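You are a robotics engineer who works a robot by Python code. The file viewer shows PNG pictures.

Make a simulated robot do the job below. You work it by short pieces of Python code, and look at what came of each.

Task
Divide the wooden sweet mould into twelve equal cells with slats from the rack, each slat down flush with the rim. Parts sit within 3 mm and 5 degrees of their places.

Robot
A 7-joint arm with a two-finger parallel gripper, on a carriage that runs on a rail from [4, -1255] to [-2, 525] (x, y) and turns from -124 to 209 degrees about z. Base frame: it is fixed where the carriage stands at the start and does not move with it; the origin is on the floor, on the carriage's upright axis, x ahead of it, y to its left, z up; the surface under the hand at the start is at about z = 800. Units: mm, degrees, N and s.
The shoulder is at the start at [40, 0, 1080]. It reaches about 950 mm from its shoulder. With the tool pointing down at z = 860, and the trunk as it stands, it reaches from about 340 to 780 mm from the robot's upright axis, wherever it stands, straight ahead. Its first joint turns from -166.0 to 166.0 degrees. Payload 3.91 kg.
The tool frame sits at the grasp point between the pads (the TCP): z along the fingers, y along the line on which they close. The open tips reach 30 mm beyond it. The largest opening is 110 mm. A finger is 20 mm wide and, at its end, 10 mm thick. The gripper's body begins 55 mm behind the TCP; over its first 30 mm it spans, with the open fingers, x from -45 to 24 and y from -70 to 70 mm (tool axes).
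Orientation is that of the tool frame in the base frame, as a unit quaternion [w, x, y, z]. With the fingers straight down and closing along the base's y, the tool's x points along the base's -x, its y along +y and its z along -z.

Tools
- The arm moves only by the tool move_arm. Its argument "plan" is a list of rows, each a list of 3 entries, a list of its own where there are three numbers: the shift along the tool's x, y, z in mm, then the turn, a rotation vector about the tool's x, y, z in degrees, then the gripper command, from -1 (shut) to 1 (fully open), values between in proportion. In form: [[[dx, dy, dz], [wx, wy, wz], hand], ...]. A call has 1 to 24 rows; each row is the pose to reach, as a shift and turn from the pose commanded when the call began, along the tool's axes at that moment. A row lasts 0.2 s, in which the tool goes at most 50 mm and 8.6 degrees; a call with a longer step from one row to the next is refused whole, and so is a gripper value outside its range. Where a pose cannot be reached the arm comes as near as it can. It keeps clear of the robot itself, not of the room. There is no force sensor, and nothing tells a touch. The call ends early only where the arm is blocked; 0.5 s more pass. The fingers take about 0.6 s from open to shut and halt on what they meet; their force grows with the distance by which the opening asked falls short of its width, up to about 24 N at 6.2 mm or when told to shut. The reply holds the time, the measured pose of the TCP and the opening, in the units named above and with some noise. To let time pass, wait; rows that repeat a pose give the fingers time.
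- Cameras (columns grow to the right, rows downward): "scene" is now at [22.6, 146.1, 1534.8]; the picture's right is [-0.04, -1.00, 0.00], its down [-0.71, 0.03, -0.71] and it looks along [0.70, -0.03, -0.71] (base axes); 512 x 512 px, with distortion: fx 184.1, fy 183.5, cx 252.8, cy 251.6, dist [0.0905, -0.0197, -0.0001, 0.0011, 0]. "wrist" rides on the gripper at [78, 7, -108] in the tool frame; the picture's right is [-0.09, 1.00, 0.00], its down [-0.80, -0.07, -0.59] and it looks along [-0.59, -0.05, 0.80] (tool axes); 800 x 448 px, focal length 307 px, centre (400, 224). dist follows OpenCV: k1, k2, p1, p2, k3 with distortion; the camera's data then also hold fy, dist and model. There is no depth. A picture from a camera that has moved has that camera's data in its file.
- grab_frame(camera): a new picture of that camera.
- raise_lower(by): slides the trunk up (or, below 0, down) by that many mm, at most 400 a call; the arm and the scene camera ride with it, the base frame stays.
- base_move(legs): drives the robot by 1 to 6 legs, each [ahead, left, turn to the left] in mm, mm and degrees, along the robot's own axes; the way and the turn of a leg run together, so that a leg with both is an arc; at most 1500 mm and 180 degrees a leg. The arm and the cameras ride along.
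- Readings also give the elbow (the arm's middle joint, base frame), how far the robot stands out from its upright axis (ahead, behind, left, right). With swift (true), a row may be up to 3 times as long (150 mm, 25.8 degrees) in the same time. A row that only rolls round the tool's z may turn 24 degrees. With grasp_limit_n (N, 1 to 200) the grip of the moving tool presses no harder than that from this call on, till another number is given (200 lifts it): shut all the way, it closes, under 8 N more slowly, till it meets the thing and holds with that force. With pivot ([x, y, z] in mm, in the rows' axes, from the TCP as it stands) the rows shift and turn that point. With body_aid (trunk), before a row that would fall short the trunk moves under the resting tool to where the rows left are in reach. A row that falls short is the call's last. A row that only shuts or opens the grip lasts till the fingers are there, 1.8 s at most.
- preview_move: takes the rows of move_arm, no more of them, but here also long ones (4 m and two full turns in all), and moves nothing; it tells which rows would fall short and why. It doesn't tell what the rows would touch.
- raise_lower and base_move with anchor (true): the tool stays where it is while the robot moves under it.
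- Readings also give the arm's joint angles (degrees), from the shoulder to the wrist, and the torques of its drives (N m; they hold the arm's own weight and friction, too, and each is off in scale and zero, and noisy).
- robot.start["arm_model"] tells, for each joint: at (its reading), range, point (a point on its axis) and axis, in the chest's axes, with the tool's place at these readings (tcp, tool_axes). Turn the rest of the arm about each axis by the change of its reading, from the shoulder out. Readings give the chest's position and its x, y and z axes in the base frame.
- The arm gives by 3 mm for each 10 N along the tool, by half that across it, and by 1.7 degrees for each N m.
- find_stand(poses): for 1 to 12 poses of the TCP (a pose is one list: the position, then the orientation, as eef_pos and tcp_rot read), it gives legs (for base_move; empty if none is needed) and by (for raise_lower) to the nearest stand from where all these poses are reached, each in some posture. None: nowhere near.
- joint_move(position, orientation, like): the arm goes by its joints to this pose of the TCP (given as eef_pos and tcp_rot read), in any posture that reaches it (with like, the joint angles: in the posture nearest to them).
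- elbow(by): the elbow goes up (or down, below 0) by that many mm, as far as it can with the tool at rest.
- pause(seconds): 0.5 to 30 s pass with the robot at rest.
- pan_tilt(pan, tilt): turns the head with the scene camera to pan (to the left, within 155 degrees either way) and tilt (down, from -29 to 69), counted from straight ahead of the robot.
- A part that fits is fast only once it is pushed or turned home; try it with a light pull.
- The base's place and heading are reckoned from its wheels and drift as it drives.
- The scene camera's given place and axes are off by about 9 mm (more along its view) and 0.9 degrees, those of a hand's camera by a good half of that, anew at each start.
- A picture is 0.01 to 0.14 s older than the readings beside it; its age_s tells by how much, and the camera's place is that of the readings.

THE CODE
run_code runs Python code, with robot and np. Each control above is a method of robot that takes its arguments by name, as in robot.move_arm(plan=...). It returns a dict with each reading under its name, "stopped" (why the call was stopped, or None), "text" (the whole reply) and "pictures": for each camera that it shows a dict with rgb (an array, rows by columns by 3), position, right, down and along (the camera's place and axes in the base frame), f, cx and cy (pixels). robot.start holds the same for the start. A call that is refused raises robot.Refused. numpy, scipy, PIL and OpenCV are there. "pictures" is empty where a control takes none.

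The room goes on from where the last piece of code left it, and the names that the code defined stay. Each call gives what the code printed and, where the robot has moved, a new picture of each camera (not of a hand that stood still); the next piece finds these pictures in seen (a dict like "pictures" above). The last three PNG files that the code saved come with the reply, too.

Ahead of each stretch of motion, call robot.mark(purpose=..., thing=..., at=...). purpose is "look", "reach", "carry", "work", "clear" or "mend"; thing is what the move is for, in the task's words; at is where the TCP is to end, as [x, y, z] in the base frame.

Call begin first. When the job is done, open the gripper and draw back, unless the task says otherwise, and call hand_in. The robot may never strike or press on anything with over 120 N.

Request:
begin()

```text
The code runs in /workdir/runs/start0.
t: 0.0
eef_pos: [458.4, -184.3, 1155.2]
tcp_rot: [0.001, 0.001, 1.0, 0.0]
width: 110.3
joint angles: [6.2, 10.9, -20.2, 99.7, 4.0, 70.1, -27.4]
joint torques: [0.72, -21.01, 2.13, -8.0, -0.16, 0.16, 0.07]
elbow: [143.6, -28.6, 1446.4]
trunk travel left (down, up): [-525.0, 65.0]
robot x, y, heading: [-0.4, 0.9, -0.1]
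stands out: [510.0, 209.0, 735.0, 1465.0]
chest position: [0.2, -0.2, 1081.5]
chest axes: [[1.0, 0.0, 0.0], [0.0, 1.0, 0.0], [0.0, 0.0, 1.0]]
head pan, tilt: [-2.5, 45.1]
at 0 s; pictures: scene, wrist
```

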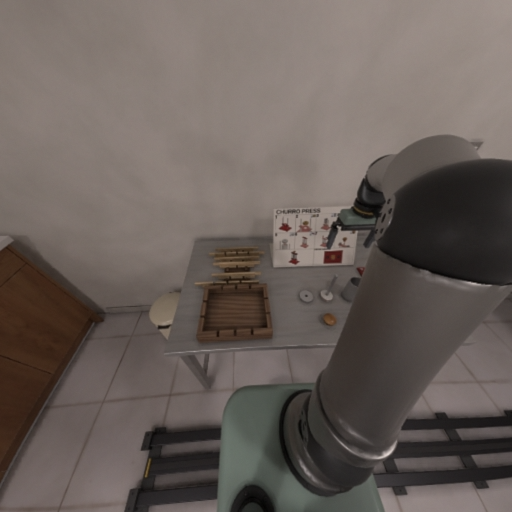

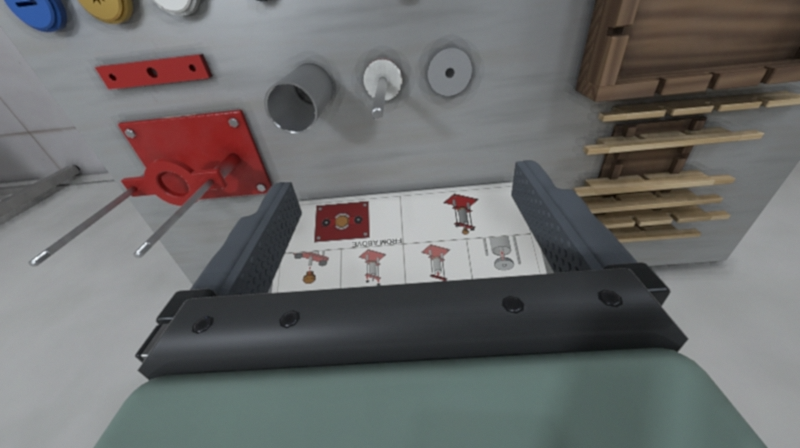

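```python
import cv2, numpy as np
from PIL import Image
s=robot.start
print({k:v for k,v in s.items() if k not in('pictures','text')})
for c,p in s['pictures'].items():
    print(c,{k:v for k,v in p.items() if k!='rgb'})
def crop(p,box,sc,name):
    im=Image.fromarray(p['rgb']).crop(box); im=im.resize((im.width*sc,im.height*sc),Image.BICUBIC); im.save(name)
crop(s['pictures']['scene'],(170,230,300,360),8,'a.png')
crop(s['pictures']['wrist'],(550,0,800,260),4,'b.png')
```

```text
{'stopped': None, 't': 0.0, 'eef_pos': [458.4, -184.3, 1155.2], 'tcp_rot': [0.001, 0.001, 1.0, 0.0], 'width': 110.3, 'joint angles': [6.2, 10.9, -20.2, 99.7, 4.0, 70.1, -27.4], 'joint torques': [0.72, -21.01, 2.13, -8.0, -0.16, 0.16, 0.07], 'elbow': [143.6, -28.6, 1446.4], 'trunk travel left (down, up)': [-525.0, 65.0], 'robot x, y, heading': [-0.4, 0.9, -0.1], 'stands out': [510.0, 209.0, 735.0, 1465.0], 'chest position': [0.2, -0.2, 1081.5], 'chest axes': [[1.0, 0.0, 0.0], [0.0, 1.0, 0.0], [0.0, 0.0, 1.0]], 'head pan, tilt': [-2.5, 45.1], 'arm_model': {'at': [6.23, 10.89, -20.19, 99.66, 3.98, 70.14, -27.44], 'range': [[-164.0, 164.0], [-84.0, 118.0], [-147.0, 147.0], [2.0, 147.0], [-164.0, 164.0], [-115.0, 115.0], [-172.0, 172.0]], 'point': [[40.0, 0.0, -160.0], [40.0, 0.0, 0.0], [61.4, -2.3, 111.9], [144.6, -24.5, 366.4], [253.3, -78.0, 362.8], [457.7, -184.1, 279.7], [457.7, -184.1, 209.7]], 'axis': [[0.0, 0.0, -1.0], [0.1085, 0.9941, 0.0], [0.1879, -0.0205, 0.982], [0.4387, 0.8963, -0.0652], [0.8348, -0.4333, -0.3396], [0.4607, 0.8875, 0.0], [0.0001, 0.0, -1.0]], 'slides': [False, False, False, False, False, False, False], 'tcp': [457.7, -184.1, 74.7], 'tool_axes': [[-1.0, -0.0002, -0.0001], [-0.0002, 1.0, 0.0], [0.0001, 0.0, -1.0]]}}
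scene {'position': array([  22.6,  146.1, 1534.8]), 'right': array([-0.043 , -0.9991,  0.    ]), 'down': array([-0.7082,  0.0305, -0.7053]), 'along': array([ 0.7047, -0.0303, -0.7089]), 'f': 184.1, 'cx': 252.8, 'cy': 251.6, 'fy': 183.5, 'dist': array([ 0.0905, -0.0197, -0.0001,  0.0011,  0.    ]), 'model': 'radial', 'age_s': 0.096}
wrist {'position': array([ 379.4, -176.8, 1264.5]), 'right': array([ 8.84e-02,  9.96e-01, -1.00e-04]), 'down': array([ 0.8011, -0.0711,  0.5943]), 'along': array([ 0.592 , -0.0526, -0.8043]), 'f': 307.4, 'cx': 400.0, 'cy': 224.0, 'age_s': 0.087}
at 0 s; pictures: a.png, b.png
```

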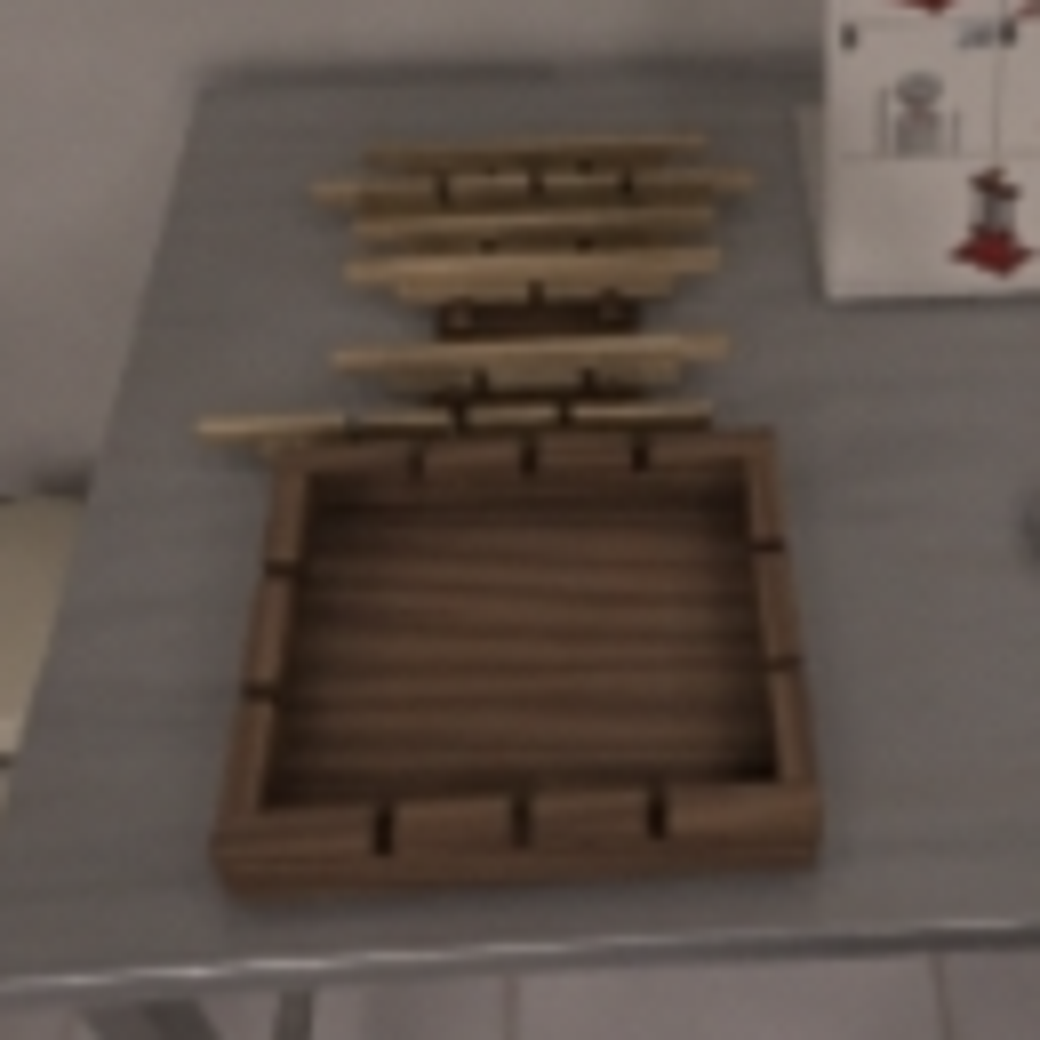

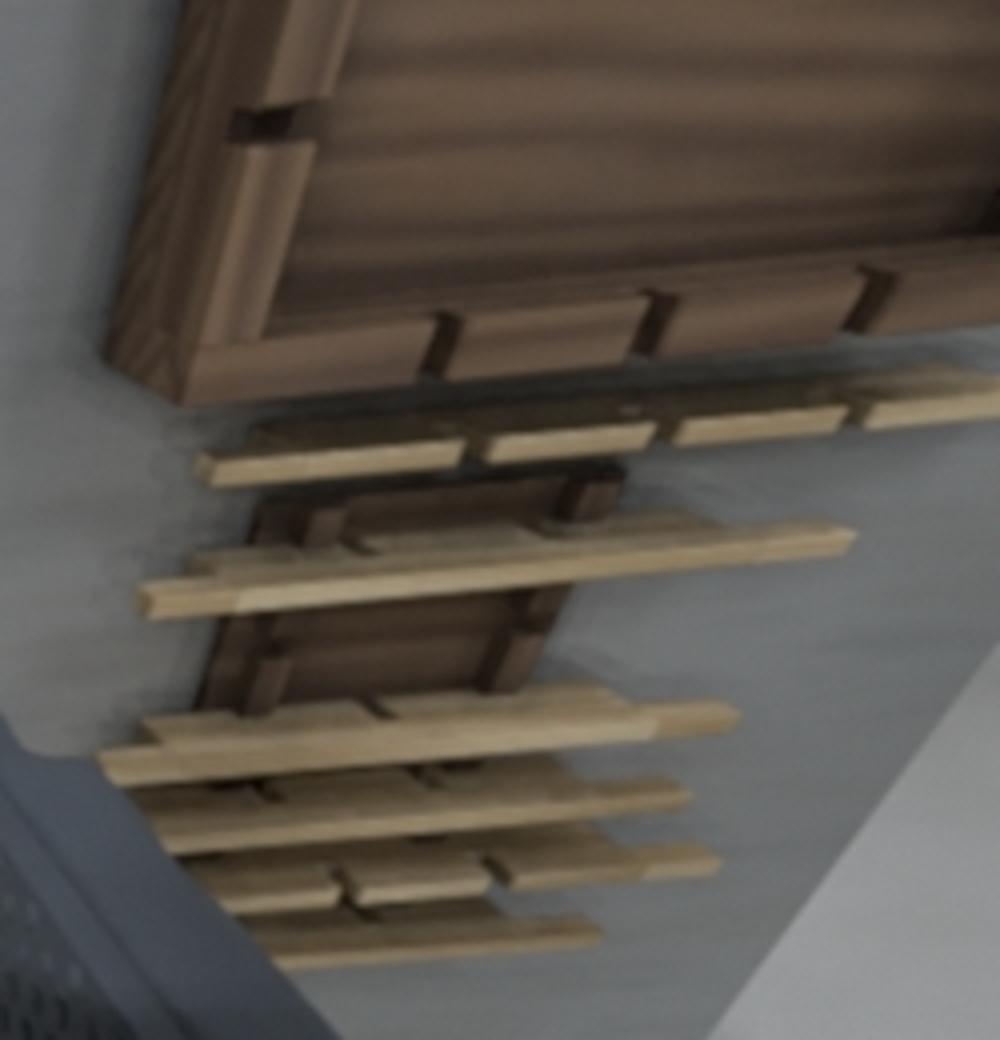

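```python
from scipy.spatial.transform import Rotation as Rot
def ray(p,u,v):
    if 'dist' in p:
        K=np.array([[p['f'],0,p['cx']],[0,p['fy'],p['cy']],[0,0,1]])
        x,y=cv2.undistortPoints(np.array([[[u,v]]],float),K,np.array(p['dist']))[0,0]
    else:
        x,y=(u-p['cx'])/p['f'],(v-p['cy'])/p['f']
    d=x*np.array(p['right'])+y*np.array(p['down'])+np.array(p['along'])
    return np.array(p['position']),d/np.linalg.norm(d)
def onz(p,u,v,z):
    o,d=ray(p,u,v); return o+d*(z-o[2])/d[2]
def tri(obs):
    A=np.zeros((3,3));b=np.zeros(3)
    for p,u,v in obs:
        o,d=ray(p,u,v);M=np.eye(3)-np.outer(d,d);A+=M;b+=M@o
    X=np.linalg.solve(A,b)
    return X,[np.linalg.norm(np.cross(X-ray(p,u,v)[0],ray(p,u,v)[1])) for p,u,v in obs]
S0=s['pictures']['scene'];W0=s['pictures']['wrist']
def sa(x,y): return (170+x/8-.5,230+y/8-.5)
def wb(x,y): return (550+x/4-.5,y/4-.5)
np.set_printoptions(precision=1,suppress=True)
for n,a,b in [('far right corner',(775,430),(182,403)),('far notch R',(640,445),(432,378)),('far notch M',(528,450),(648,355)),('far notch L',(416,455),(857,333)),('right notch far',(768,545),(285,122)),
 ('s1 R',(712,412),(210,470)),('s2 R',(728,342),(150,603)),('s2 L',(333,357),(850,540)),('s3 L',(347,268),(735,717)),('s4 L',(355,228),(688,797)),('s5 L',(312,190),(718,862)),('s6 L',(365,155),(600,935))]:
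    print(n,tri([(S0,*sa(*a)),(W0,*wb(*b))]))
for a in [(215,830),(820,785),(775,430),(278,450)]: print(onz(S0,*sa(*a),840))
```

```text
far right corner (array([507.5,  65.4, 845.1]), [np.float64(2.9472335083390973), np.float64(2.947233508339338)])
far notch R (array([504.7, 142.5, 843.6]), [np.float64(5.577228900407602), np.float64(5.5772289004074835)])
far notch M (array([502.2, 204.9, 847. ]), [np.float64(5.862629850844483), np.float64(5.862629850844667)])
far notch L (array([501.3, 266.4, 847.5]), [np.float64(5.605797903036815), np.float64(5.605797903036903)])
right notch far (array([432.6,  75.1, 844.4]), [np.float64(0.1959947924897732), np.float64(0.19599479248989404)])
s1 R (array([540.7,  98. , 817.9]), [np.float64(2.7783464257085537), np.float64(2.7783464257086274)])
s2 R (array([586.4,  85.3, 826.2]), [np.float64(2.855302989393563), np.float64(2.855302989393398)])
s2 L (array([579.9, 322.3, 834.2]), [np.float64(3.1981430768091794), np.float64(3.198143076809283)])
s3 L (array([651.5, 322. , 833.1]), [np.float64(3.0905696114772057), np.float64(3.0905696114772776)])
s4 L (array([686.2, 320.6, 834.5]), [np.float64(4.1266650085613135), np.float64(4.126665008561092)])
s5 L (array([723.1, 352.8, 832.9]), [np.float64(3.6200913664659846), np.float64(3.620091366466195)])
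s6 L (array([758.6, 321.8, 831.9]), [np.float64(5.25511014629416), np.float64(5.255110146294371)])
[302.7 339.4 840. ]
[309.4  62.3 840. ]
[507.9  63.7 840. ]
[507.2 342.1 840. ]
at 0 s; pictures: none, as the robot has not moved
```

```python
def Ryaw(a):  # tool down, a = turn about base z from the start orientation
    return Rot.from_euler('z',a,degrees=True).as_matrix()@np.diag([-1.,1,-1])
def q_of(R):
    q=Rot.from_matrix(R).as_quat(); return [float(q[3]),float(q[0]),float(q[1]),float(q[2])]
def R_of(q): return Rot.from_quat([q[1],q[2],q[3],q[0]]).as_matrix()
poses=[[760,205,850]+q_of(Ryaw(90)),[760,205,930]+q_of(Ryaw(90)),[372,203,855]+q_of(Ryaw(90)),[372,203,930]+q_of(Ryaw(90)),[405,140,855]+q_of(Ryaw(0)),[405,266,855]+q_of(Ryaw(0))]
print(robot.find_stand(poses=poses))
r=robot.grab_frame(camera='wrist')
print({k:v for k,v in r.items() if k!='pictures'})
np.set_printoptions(precision=4,suppress=True)
for i in range(5):
    r=robot.grab_frame(camera='wrist');p=r['pictures']['wrist']
    print(r.get('eef_pos'),r.get('tcp_rot'),p['position'],p['right'],p['along'])
```

```text
{'stopped': None, 'text': 'legs: None\nby: None', 'legs': None, 'by': None, 'pictures': {}}
{'stopped': None, 'text': 'taken', 'taken': ''}
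None None [ 379.4 -176.8 1264.5] [ 0.0884  0.996  -0.0001] [ 0.592  -0.0526 -0.8043]
None None [ 379.4 -176.8 1264.5] [ 0.0884  0.996  -0.0001] [ 0.592  -0.0526 -0.8043]
None None [ 379.4 -176.8 1264.5] [ 0.0884  0.996  -0.0001] [ 0.592  -0.0526 -0.8043]
None None [ 379.4 -176.8 1264.5] [ 0.0884  0.996  -0.0001] [ 0.592  -0.0526 -0.8043]
None None [ 379.4 -176.8 1264.5] [ 0.0884  0.996  -0.0001] [ 0.592  -0.0526 -0.8043]
at 0 s; pictures: scene, wrist
```

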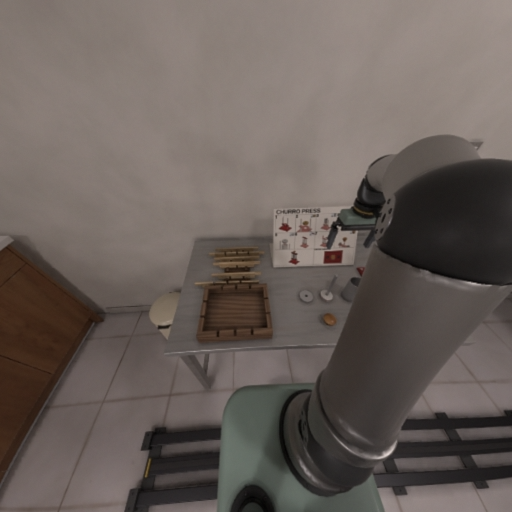

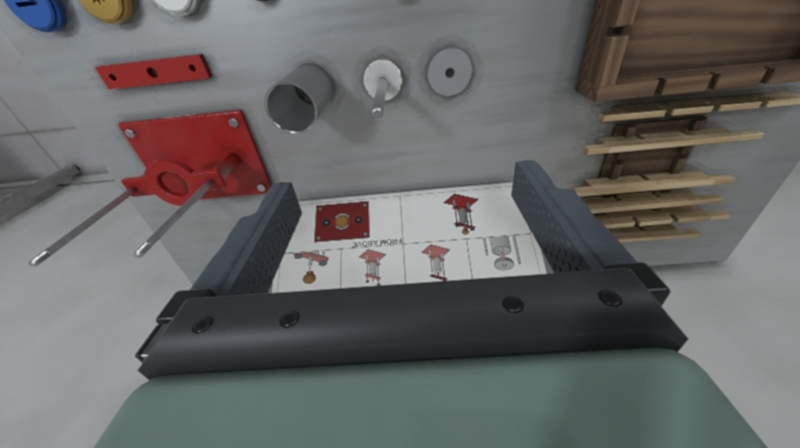

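```python
for ps in poses: print(ps[:3],robot.find_stand(poses=[ps])['text'].replace('\n',' '))
print(robot.find_stand(poses=[poses[0],poses[2]])['text'])
print(robot.find_stand(poses=[poses[0],poses[1]])['text'])
print(robot.find_stand(poses=poses[2:])['text'])
cmdP=np.array([457.9,-184.2,1155.7]);cmdR=Ryaw(0)
def row(P,R,h):
    return [[float(x) for x in cmdR.T@(np.array(P,float)-cmdP)],[float(x) for x in Rot.from_matrix(cmdR.T@R).as_rotvec(degrees=True)],float(h)]
for tgt in [[(540,100,950),(540,225,850),(372,203,930),(372,203,850),(723,205,930),(723,205,850),(760,205,930),(760,205,850)]]:
    print(robot.preview_move(plan=[row(t,Ryaw(90),0) for t in tgt])['text'])
```

```text
[760, 205, 850] legs: None by: None
[760, 205, 930] legs: None by: None
[372, 203, 855] legs: [] by: 0.0
[372, 203, 930] legs: [] by: 0.0
[405, 140, 855] legs: [] by: 0.0
[405, 266, 855] legs: [] by: 0.0
legs: None
by: None
legs: None
by: None
legs: []
by: 0.0
would fall short: row 7, 8 (row 7: the arm is stretched; short by 11.0 mm and 0.0 degrees; no clear posture reaches the last pose from here; it does with the tool turned by [0.0, -30.0, 0.0] degrees about the base axes; with body_aid the robot looks for a place from which the rows are in reach)
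at 0 s; pictures: scene, wrist
```

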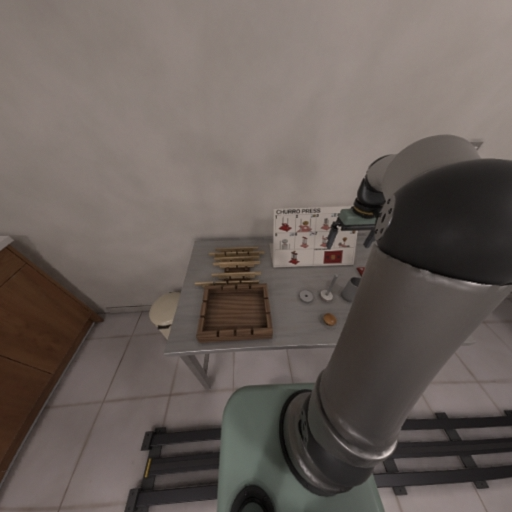

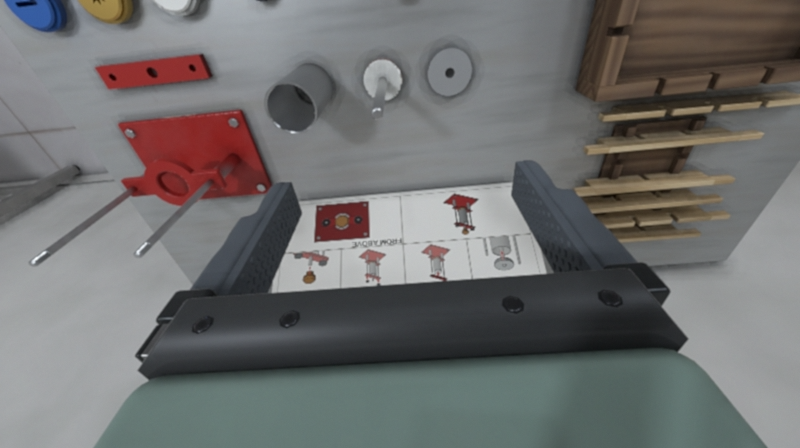

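```python
robot.mark(purpose='reach',thing='first long slat in the rack',at=[540,225,850])
r=robot.base_move(legs=[[0,200,0]])
print(r['text'])
LOG=[]
def snap(r,name,n=4):
    ims=[robot.grab_frame(camera='wrist')['pictures']['wrist'] for i in range(n)]
    p=dict(ims[-1]); p['rgb']=np.mean([i['rgb'].astype(float) for i in ims],0).round().astype(np.uint8)
    p['eef']=np.array(r['eef_pos']);p['q']=r['tcp_rot'];p['width']=r['width'];p['name']=name;p['joints']=r['joint angles']
    LOG.append(p);return p
W1=snap(r,'W1')
print({k:v for k,v in W1.items() if k!='rgb'})
```

```text
t: 1.8
eef_pos: [456.7, 13.2, 1154.7]
tcp_rot: [0.0, 0.002, 1.0, 0.0]
width: 110.3
joint angles: [6.2, 10.9, -20.2, 99.7, 4.0, 70.1, -27.4]
joint torques: [0.61, -19.76, 2.43, -8.08, -0.11, 0.23, 0.09]
elbow: [144.3, 174.5, 1446.5]
trunk travel left (down, up): [-525.0, 65.0]
robot x, y, heading: [-3.9, 197.3, -0.1]
stands out: [510.0, 209.0, 536.0, 1665.0]
chest position: [-0.1, 199.4, 1080.3]
chest axes: [[1.0, -0.003, 0.0], [0.003, 1.0, -0.0001], [0.0, 0.0001, 1.0]]
head pan, tilt: [-2.5, 45.1]
{'position': array([ 378.9,   22. , 1263.5]), 'right': array([ 0.0917,  0.9958, -0.0003]), 'down': array([ 0.8001, -0.0735,  0.5953]), 'along': array([ 0.5928, -0.0547, -0.8035]), 'f': 307.4, 'cx': 400.0, 'cy': 224.0, 'age_s': 0.113, 'eef': array([ 456.7,   13.2, 1154.7]), 'q': [0.0, 0.002, 1.0, 0.0], 'width': 110.3, 'name': 'W1', 'joints': [6.2, 10.9, -20.2, 99.7, 4.0, 70.1, -27.4]}
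at 2 s; pictures: scene, wrist
```

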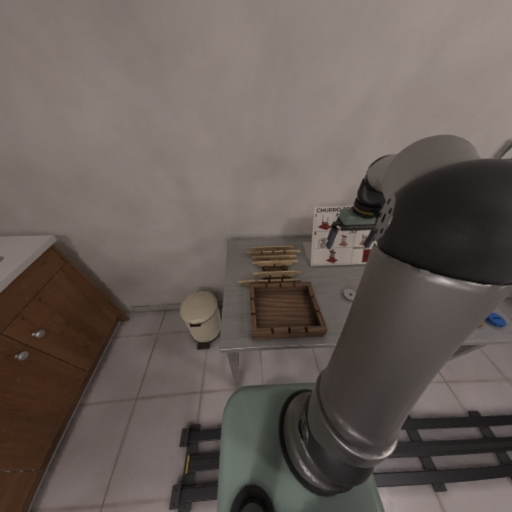

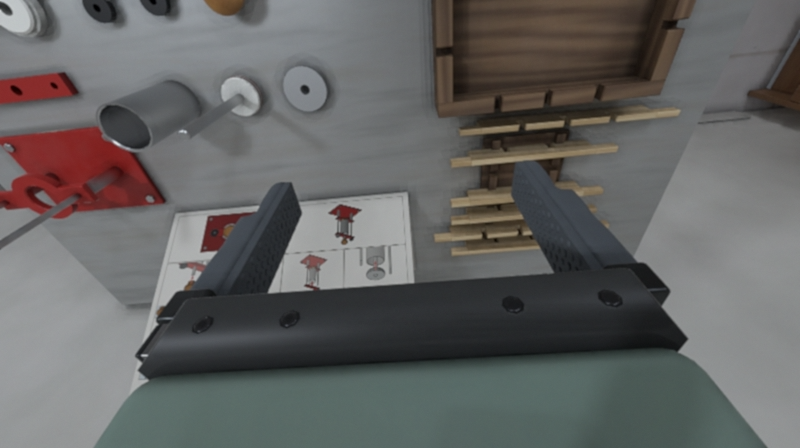

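```python
from scipy.spatial.transform import Slerp
from scipy.interpolate import CubicSpline
cmdP=np.array([457.6,14.8,1155.0]);cmdR=Ryaw(0.15);cmdH=1.0
def hand(w): return w/55.-1
def rows_line(P,R,h,vmax=42,wmax=7.8,nmin=2):
    P=np.array(P,float);d=np.linalg.norm(P-cmdP);rv=Rot.from_matrix(cmdR.T@R).as_rotvec(degrees=True);a=np.linalg.norm(rv)
    n=max(nmin,1)
    while True:
        t=np.linspace(0,1,n+1); e=0.55*t+0.45*(3*t**2-2*t**3)
        m=np.diff(e).max()
        if m*d<=vmax and m*a<=wmax: break
        n+=1
    return [row(cmdP+(P-cmdP)*k,cmdR@Rot.from_rotvec(rv*k,degrees=True).as_matrix(),cmdH+(h-cmdH)*k) for k in e[1:]]
def send(rows,P,R,h,**kw):
    global cmdP,cmdR,cmdH,last
    r=robot.move_arm(plan=rows,**kw); last=r
    cmdP=np.array(P,float);cmdR=R;cmdH=h
    e=Rot.from_matrix(R_of(r['tcp_rot'])@R.T).as_rotvec(degrees=True)
    print('t',r['t'],'stopped',r['stopped'],'cmd',np.round(cmdP,1),'meas-cmd',np.round(np.array(r['eef_pos'])-cmdP,1),'rot',np.round(e,2),'w',r['width'],'chest',r['chest position'],'j',r['joint angles'])
    return r
def go(P,R,h,vmax=42,nmin=2,**kw):
    return send(rows_line(P,R,h,vmax=vmax,nmin=nmin),P,R,h,**kw)
r=go([515,135,1020],Ryaw(90),1.0)
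print(r['text'])
W2=snap(r,'W2')
def show(p,box=(0,0,800,448),sc=2,name='a.png',gam=1.0):
    a=p['rgb'].astype(float)/255; a=(a**gam*255).astype(np.uint8)
    im=Image.fromarray(a).crop(box); im=im.resize((im.width*sc,im.height*sc),Image.BICUBIC); im.save(name)
show(W2)
print({k:v for k,v in W2.items() if k!='rgb'})
```

```text
t 5.3 stopped None cmd [ 515.  135. 1020.] meas-cmd [ 0.5  0.9 -1.8] rot [ 0.   0.  -0.4] w 110.3 chest [-0.1, 199.9, 1080.3] j [6.8, 21.6, -0.9, 107.0, 0.4, 51.5, -97.6]
t: 5.3
eef_pos: [515.5, 135.9, 1018.2]
tcp_rot: [0.0, -0.705, 0.71, 0.0]
width: 110.3
joint angles: [6.8, 21.6, -0.9, 107.0, 0.4, 51.5, -97.6]
joint torques: [0.7, -24.31, 3.26, -6.82, -0.12, 0.24, 0.04]
elbow: [209.9, 179.0, 1419.2]
joints allow a turn about the tool's z of: [320.0, -130.0]
trunk travel left (down, up): [-525.0, 65.0]
robot x, y, heading: [1.1, 199.8, 0.1]
stands out: [586.0, 209.0, 535.0, 1666.0]
chest position: [-0.1, 199.9, 1080.3]
chest axes: [[1.0, -0.0031, 0.0], [0.0031, 1.0, 0.0], [0.0, 0.0, 1.0]]
head pan, tilt: [-2.5, 45.1]
{'position': array([ 507.8,   56.6, 1128.1]), 'right': array([-0.9954,  0.0953,  0.    ]), 'down': array([0.0766, 0.7999, 0.5951]), 'along': array([ 0.0567,  0.5924, -0.8036]), 'f': 307.4, 'cx': 400.0, 'cy': 224.0, 'age_s': 0.092, 'eef': array([ 515.5,  135.9, 1018.2]), 'q': [0.0, -0.705, 0.71, 0.0], 'width': 110.3, 'name': 'W2', 'joints': [6.8, 21.6, -0.9, 107.0, 0.4, 51.5, -97.6]}
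at 5 s; pictures: scene, wrist, a.png
```

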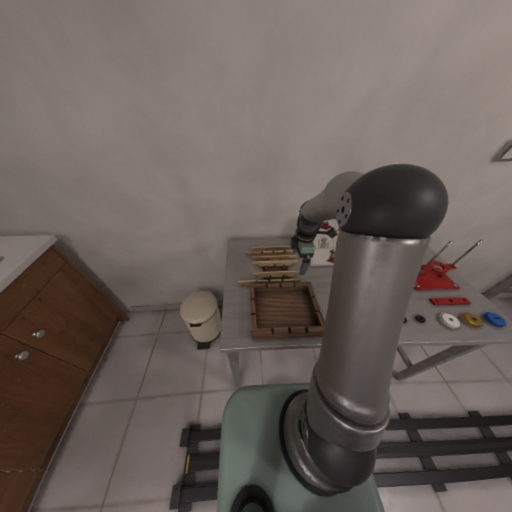

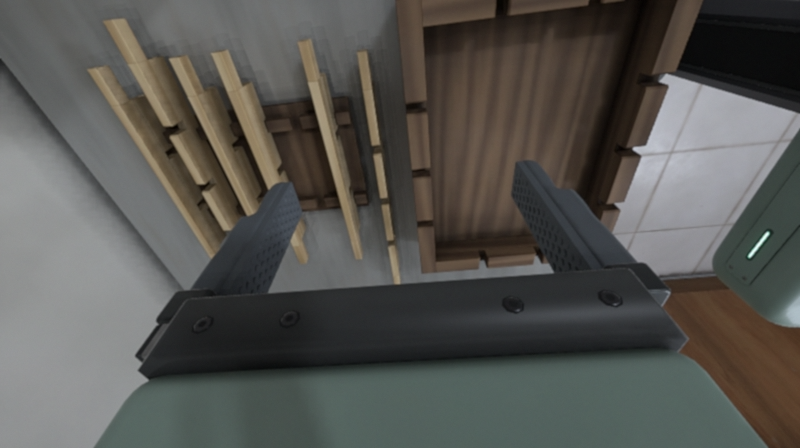

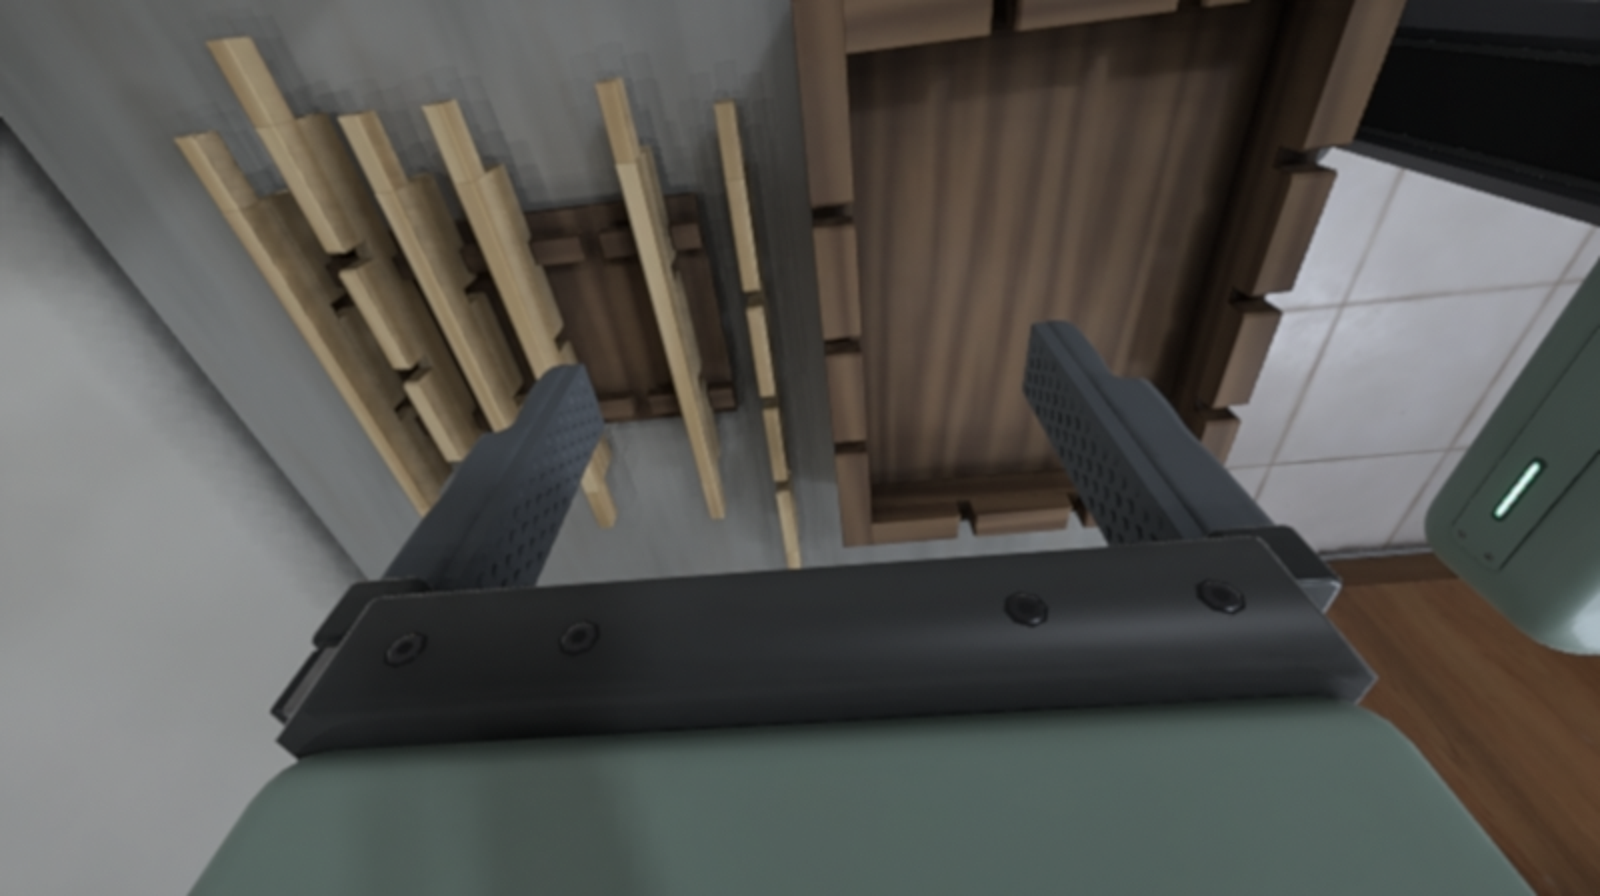

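```python
from PIL import ImageDraw
def zoom(p,box,sc,name,gam=0.75,pts=None,lines=None,grid=10):
    a=p['rgb'].astype(float)/255; a=(a**gam*255).astype(np.uint8)
    im=Image.fromarray(a).crop(box); im=im.resize((im.width*sc,im.height*sc),Image.BICUBIC)
    d=ImageDraw.Draw(im)
    f=lambda u,v:((u+.5-box[0])*sc,(v+.5-box[1])*sc)
    if grid:
        for u in range(-(-box[0]//grid)*grid,box[2],grid):
            x=f(u,0)[0]; d.line([(x,0),(x,6)],fill=(255,255,0)); 
            if u%(2*grid)==0:d.text((x+2,6),str(u),fill=(255,255,0))
        for v in range(-(-box[1]//grid)*grid,box[3],grid):
            y=f(0,v)[1]; d.line([(0,y),(6,y)],fill=(255,255,0)); 
            if v%(2*grid)==0:d.text((8,y-5),str(v),fill=(255,255,0))
    for u,v in (pts if pts is not None else []):
        x,y=f(u,v); d.ellipse([x-2,y-2,x+2,y+2],outline=(255,0,0))
    for l in (lines or []):
        d.line([f(*l[0]),f(*l[1])],fill=(0,255,0) if len(l)<3 else l[2])
    im.save(name)
zoom(W1,(420,30,700,270),5,'a.png')
zoom(W2,(280,0,500,300),5,'b.png')
zoom(W2,(70,0,320,280),5,'c.png')
```

```text
at 5 s; pictures: a.png, b.png, c.png
```

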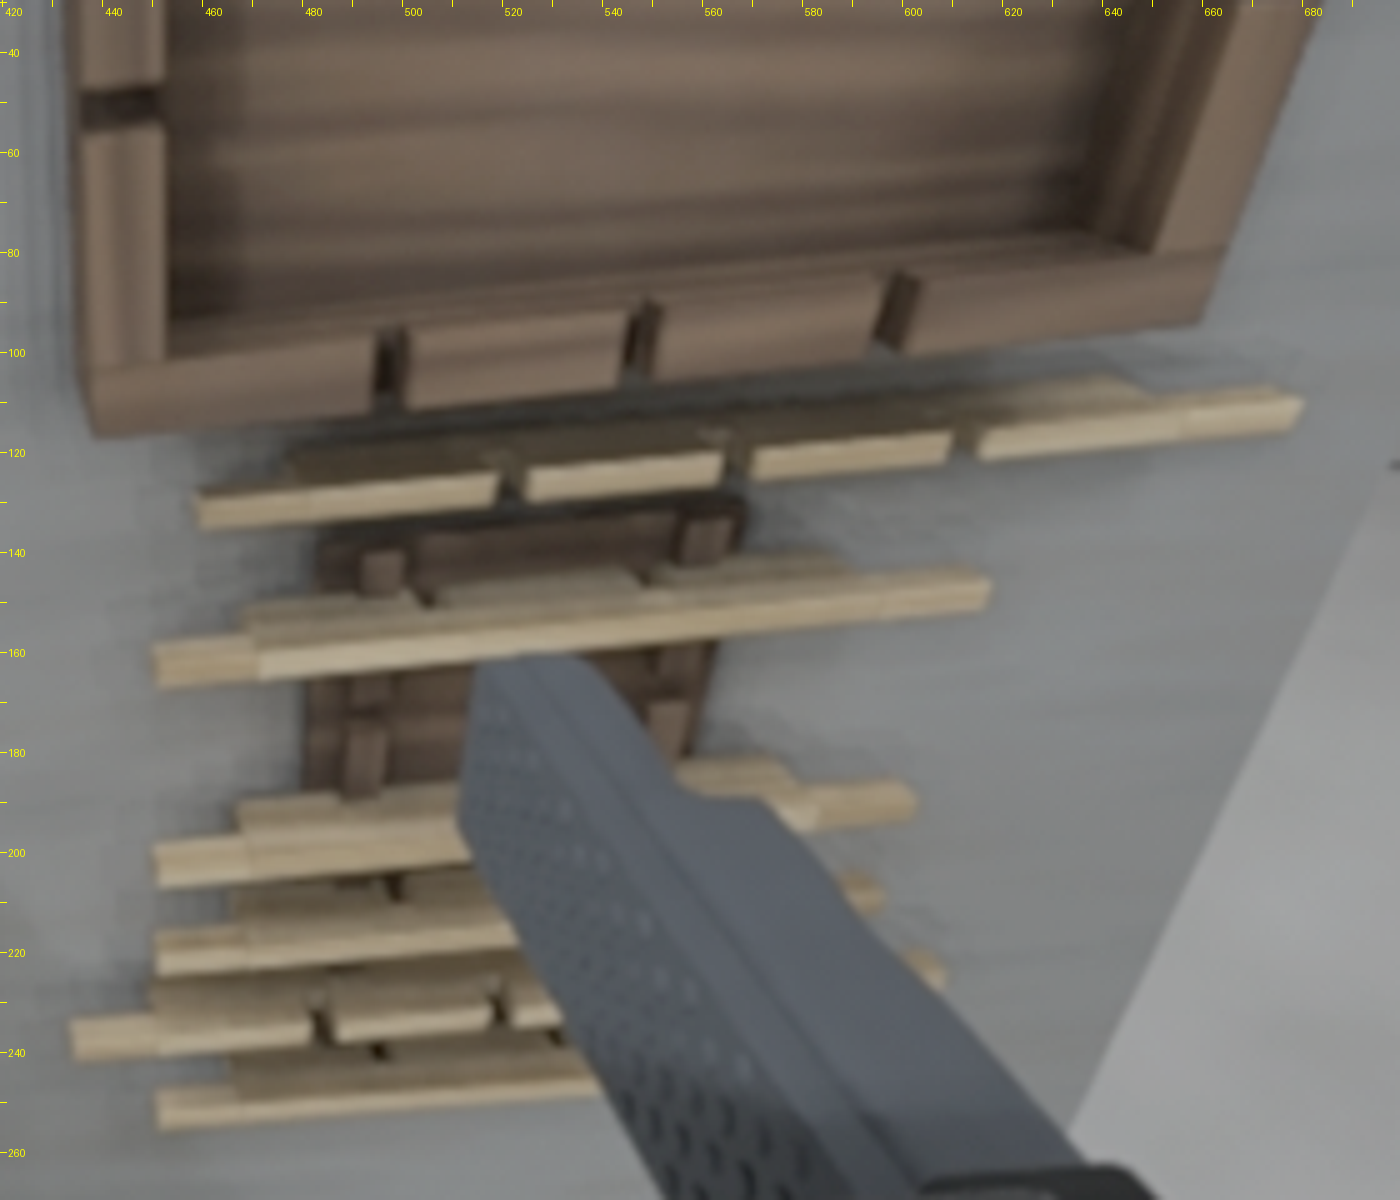

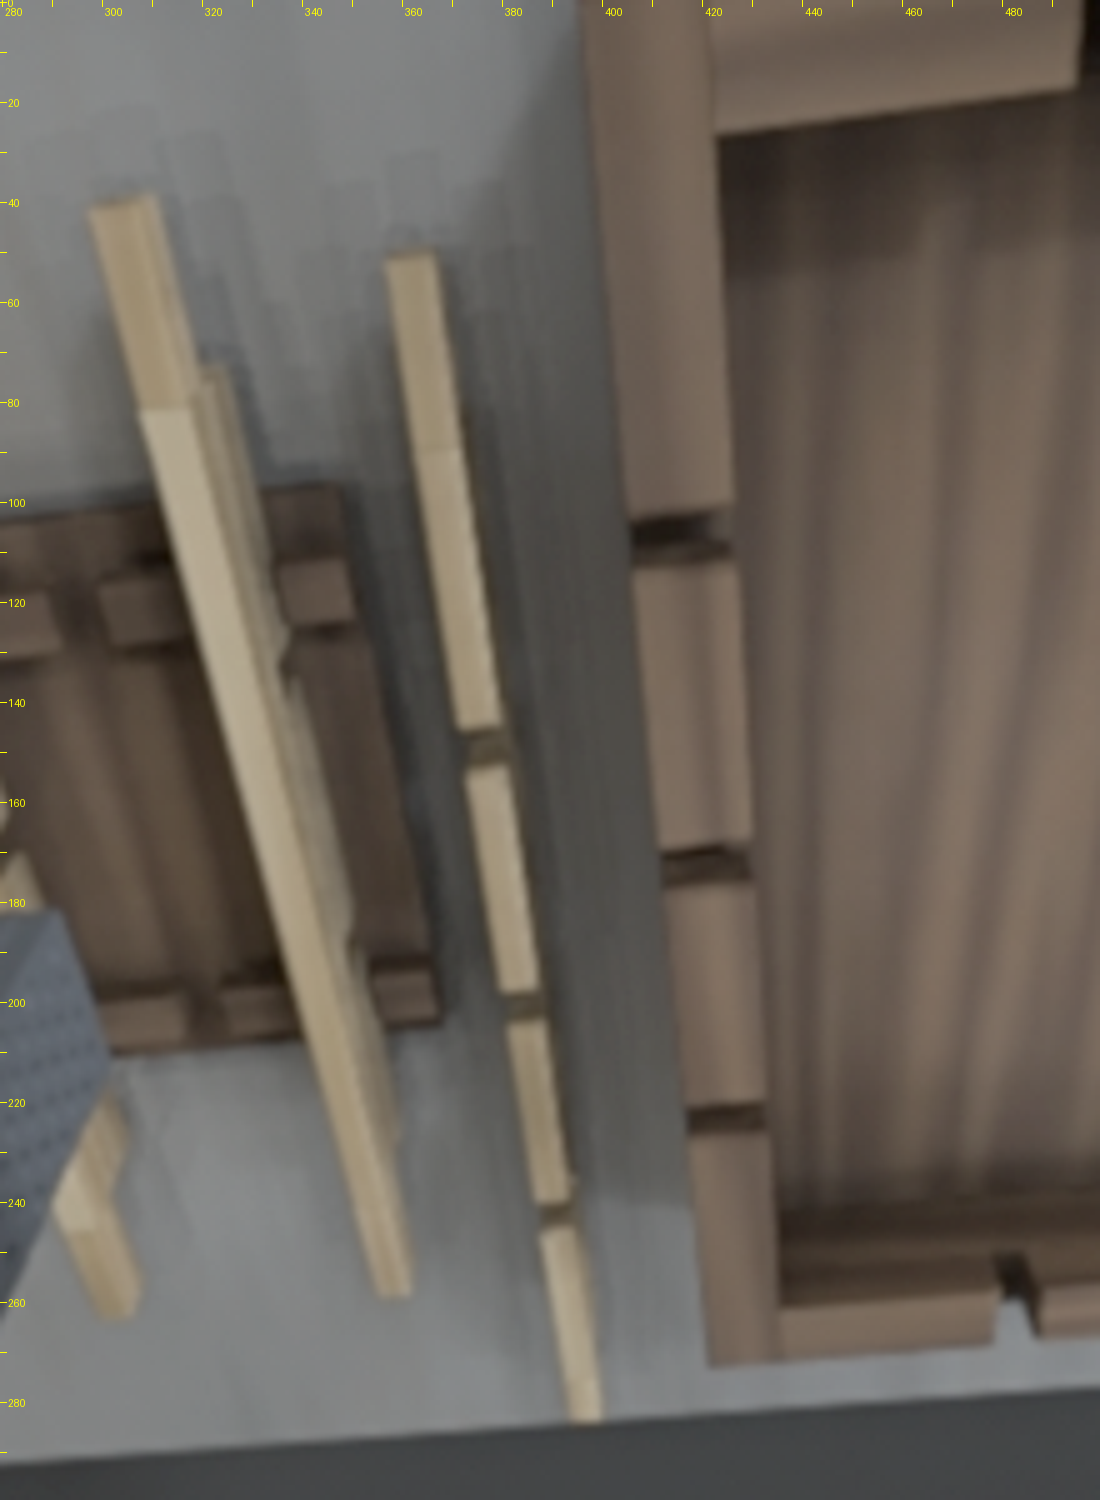

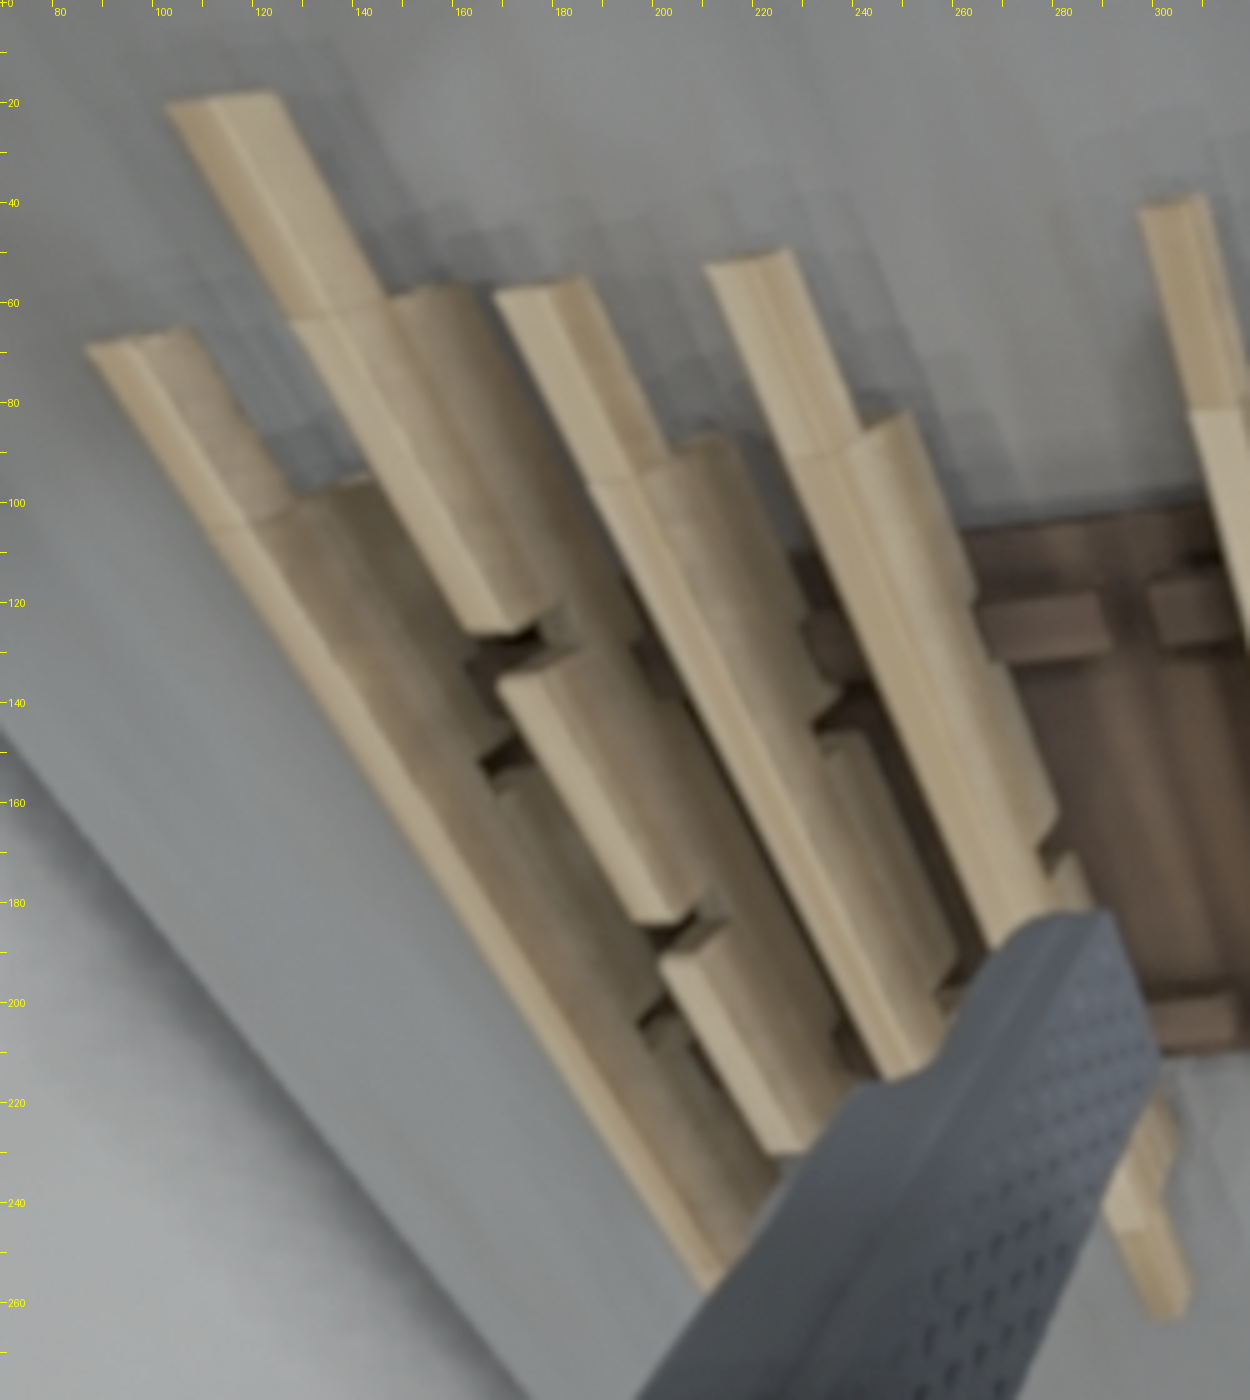

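```python
np.set_printoptions(precision=1,suppress=True)
a1=lambda x,y:(420+x/5-.5,30+y/5-.5)
b2=lambda x,y:(280+x/5-.5,y/5-.5)
c2=lambda x,y:(70+x/5-.5,y/5-.5)
L=[('outer ++',(1199,322),b2(708,1368)),('inner ++',(1151,252),b2(779,1305)),('inner +-',(166,360),b2(716,135)),
('nR-',(373,413),b2(631,517)),('nR+',(408,410),b2(634,571)),('nM-',(618,388),b2(660,850)),('nM+',(652,383),b2(664,888)),('nL-',(872,357),b2(686,1107)),('nL+',(905,354),b2(689,1136)),
('s1 end far',(200,530),b2(385,260)),('s1 end near',(197,497),b2(433,254)),('s1 n1-',(494,503),b2(458,730)),('s1 n1+',(527,501),b2(466,771)),('s1 n2-',(718,482),b2(500,992)),('s1 n2+',(750,479),b2(507,1023)),('s1 n3-',(946,460),b2(535,1203)),('s1 n3+',(978,459),b2(540,1231)),
('s2 end-',(157,688),b2(88,208)),('s2 end+',(988,608),b2(378,1298)),('rack corner',(745,497),b2(443,1022)),
('s3 end-',(158,888),c2(704,266)),('s4 end-',(159,976),c2(494,293)),('s5 end-',(73,1060),c2(163,104)),('s6 end-',(159,1131),c2(84,346)),('s5 n1-',(310,1043),c2(468,633)),('s5 n1+',(337,1041),c2(497,682))]
for n,a,b in L:
    X,e=tri([(W1,*a1(*a)),(W2,*b)]);print(n,X,round(e[0],1))
```

```text
outer ++ [508.1 340.3 851.7] 0.2
inner ++ [489.8 321.6 850.9] 0.8
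inner +- [492.4  77.5 856.5] 1.3
nR- [509.9 130.7 857.7] 1.4
nR+ [510.2 140.  856.8] 1.3
nM- [509.8 194.  855.3] 1.0
nM+ [509.6 203.  854.2] 1.1
nL- [508.8 259.1 851.7] 1.1
nL+ [508.7 267.1 852. ] 1.1
s1 end far [548.1  91.7 830. ] 1.1
s1 end near [540.6  92.  823.7] 0.7
s1 n1- [549.4 177.4 825.2] 0.6
s1 n1+ [548.9 186.  826.9] 0.8
s1 n2- [549.4 241.4 824.1] 0.4
s1 n2+ [548.9 249.7 825. ] 0.6
s1 n3- [549.1 305.1 823.8] 0.2
s1 n3+ [548.6 312.3 826.5] 0.3
s2 end- [594.4  78.9 836. ] 1.0
s2 end+ [592.7 326.4 831.8] 0.0
rack corner [570.3 270.9 786.4] 0.7
s3 end- [673.2  80.8 828.1] 1.2
s4 end- [709.6  81.2 830.1] 1.4
s5 end- [739.3  50.  839.1] 2.2
s6 end- [752.3  78.1 864.6] 1.6
s5 n1- [833.8 164.8 723.2] 0.5
s5 n1+ [818.5 172.2 741.6] 0.1
at 5 s; pictures: none, as the robot has not moved
```

```python
zoom(W0,(130,160,330,380),6,'a.png',gam=0.55)
zoom(W1,(490,140,700,360),6,'b.png',gam=0.55)
np.set_printoptions(precision=4,suppress=True)
for p,q,e in [(W0,s['tcp_rot'],s['eef_pos']),(W1,W1['q'],W1['eef']),(W2,W2['q'],W2['eef'])]:
    R=R_of(q);print(R.T@(p['position']-np.array(e)),R.T@p['right'],R.T@p['down'],R.T@p['along'])
am=s['arm_model']
def fk(j,chestP,chestA):
    P=np.array(am['tcp'],float);R=np.array(am['tool_axes'],float).T
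    for i in range(6,-1,-1):
        ax=np.array(am['axis'][i]);ax=ax/np.linalg.norm(ax);Q=Rot.from_rotvec(ax*(j[i]-am['at'][i]),degrees=True).as_matrix();pt=np.array(am['point'][i])
        P=pt+Q@(P-pt);R=Q@R
    C=np.array(chestA).T
    return np.array(chestP)+C@P,C@R
P,R=fk(r['joint angles'],r['chest position'],r['chest axes']);print(P,Rot.from_matrix(R@Ryaw(90).T).as_rotvec(degrees=True))
```

```text
[  78.7961    7.3422 -109.4578] [-0.0864  0.9962  0.0003] [-0.8024 -0.0695 -0.5927] [-0.5905 -0.0514  0.8055]
[  77.8346    8.4887 -108.8   ] [-0.0877  0.9962  0.0003] [-0.8004 -0.0703 -0.5953] [-0.593  -0.0523  0.8035]
[  79.3524    7.1394 -109.9   ] [-0.0883  0.996   0.    ] [-0.8004 -0.0709 -0.5951] [-0.5928 -0.0525  0.8036]
[ 515.18    135.3523 1019.6787] [-0.0043  0.1022 -0.4531]
at 5 s; pictures: a.png, b.png
```

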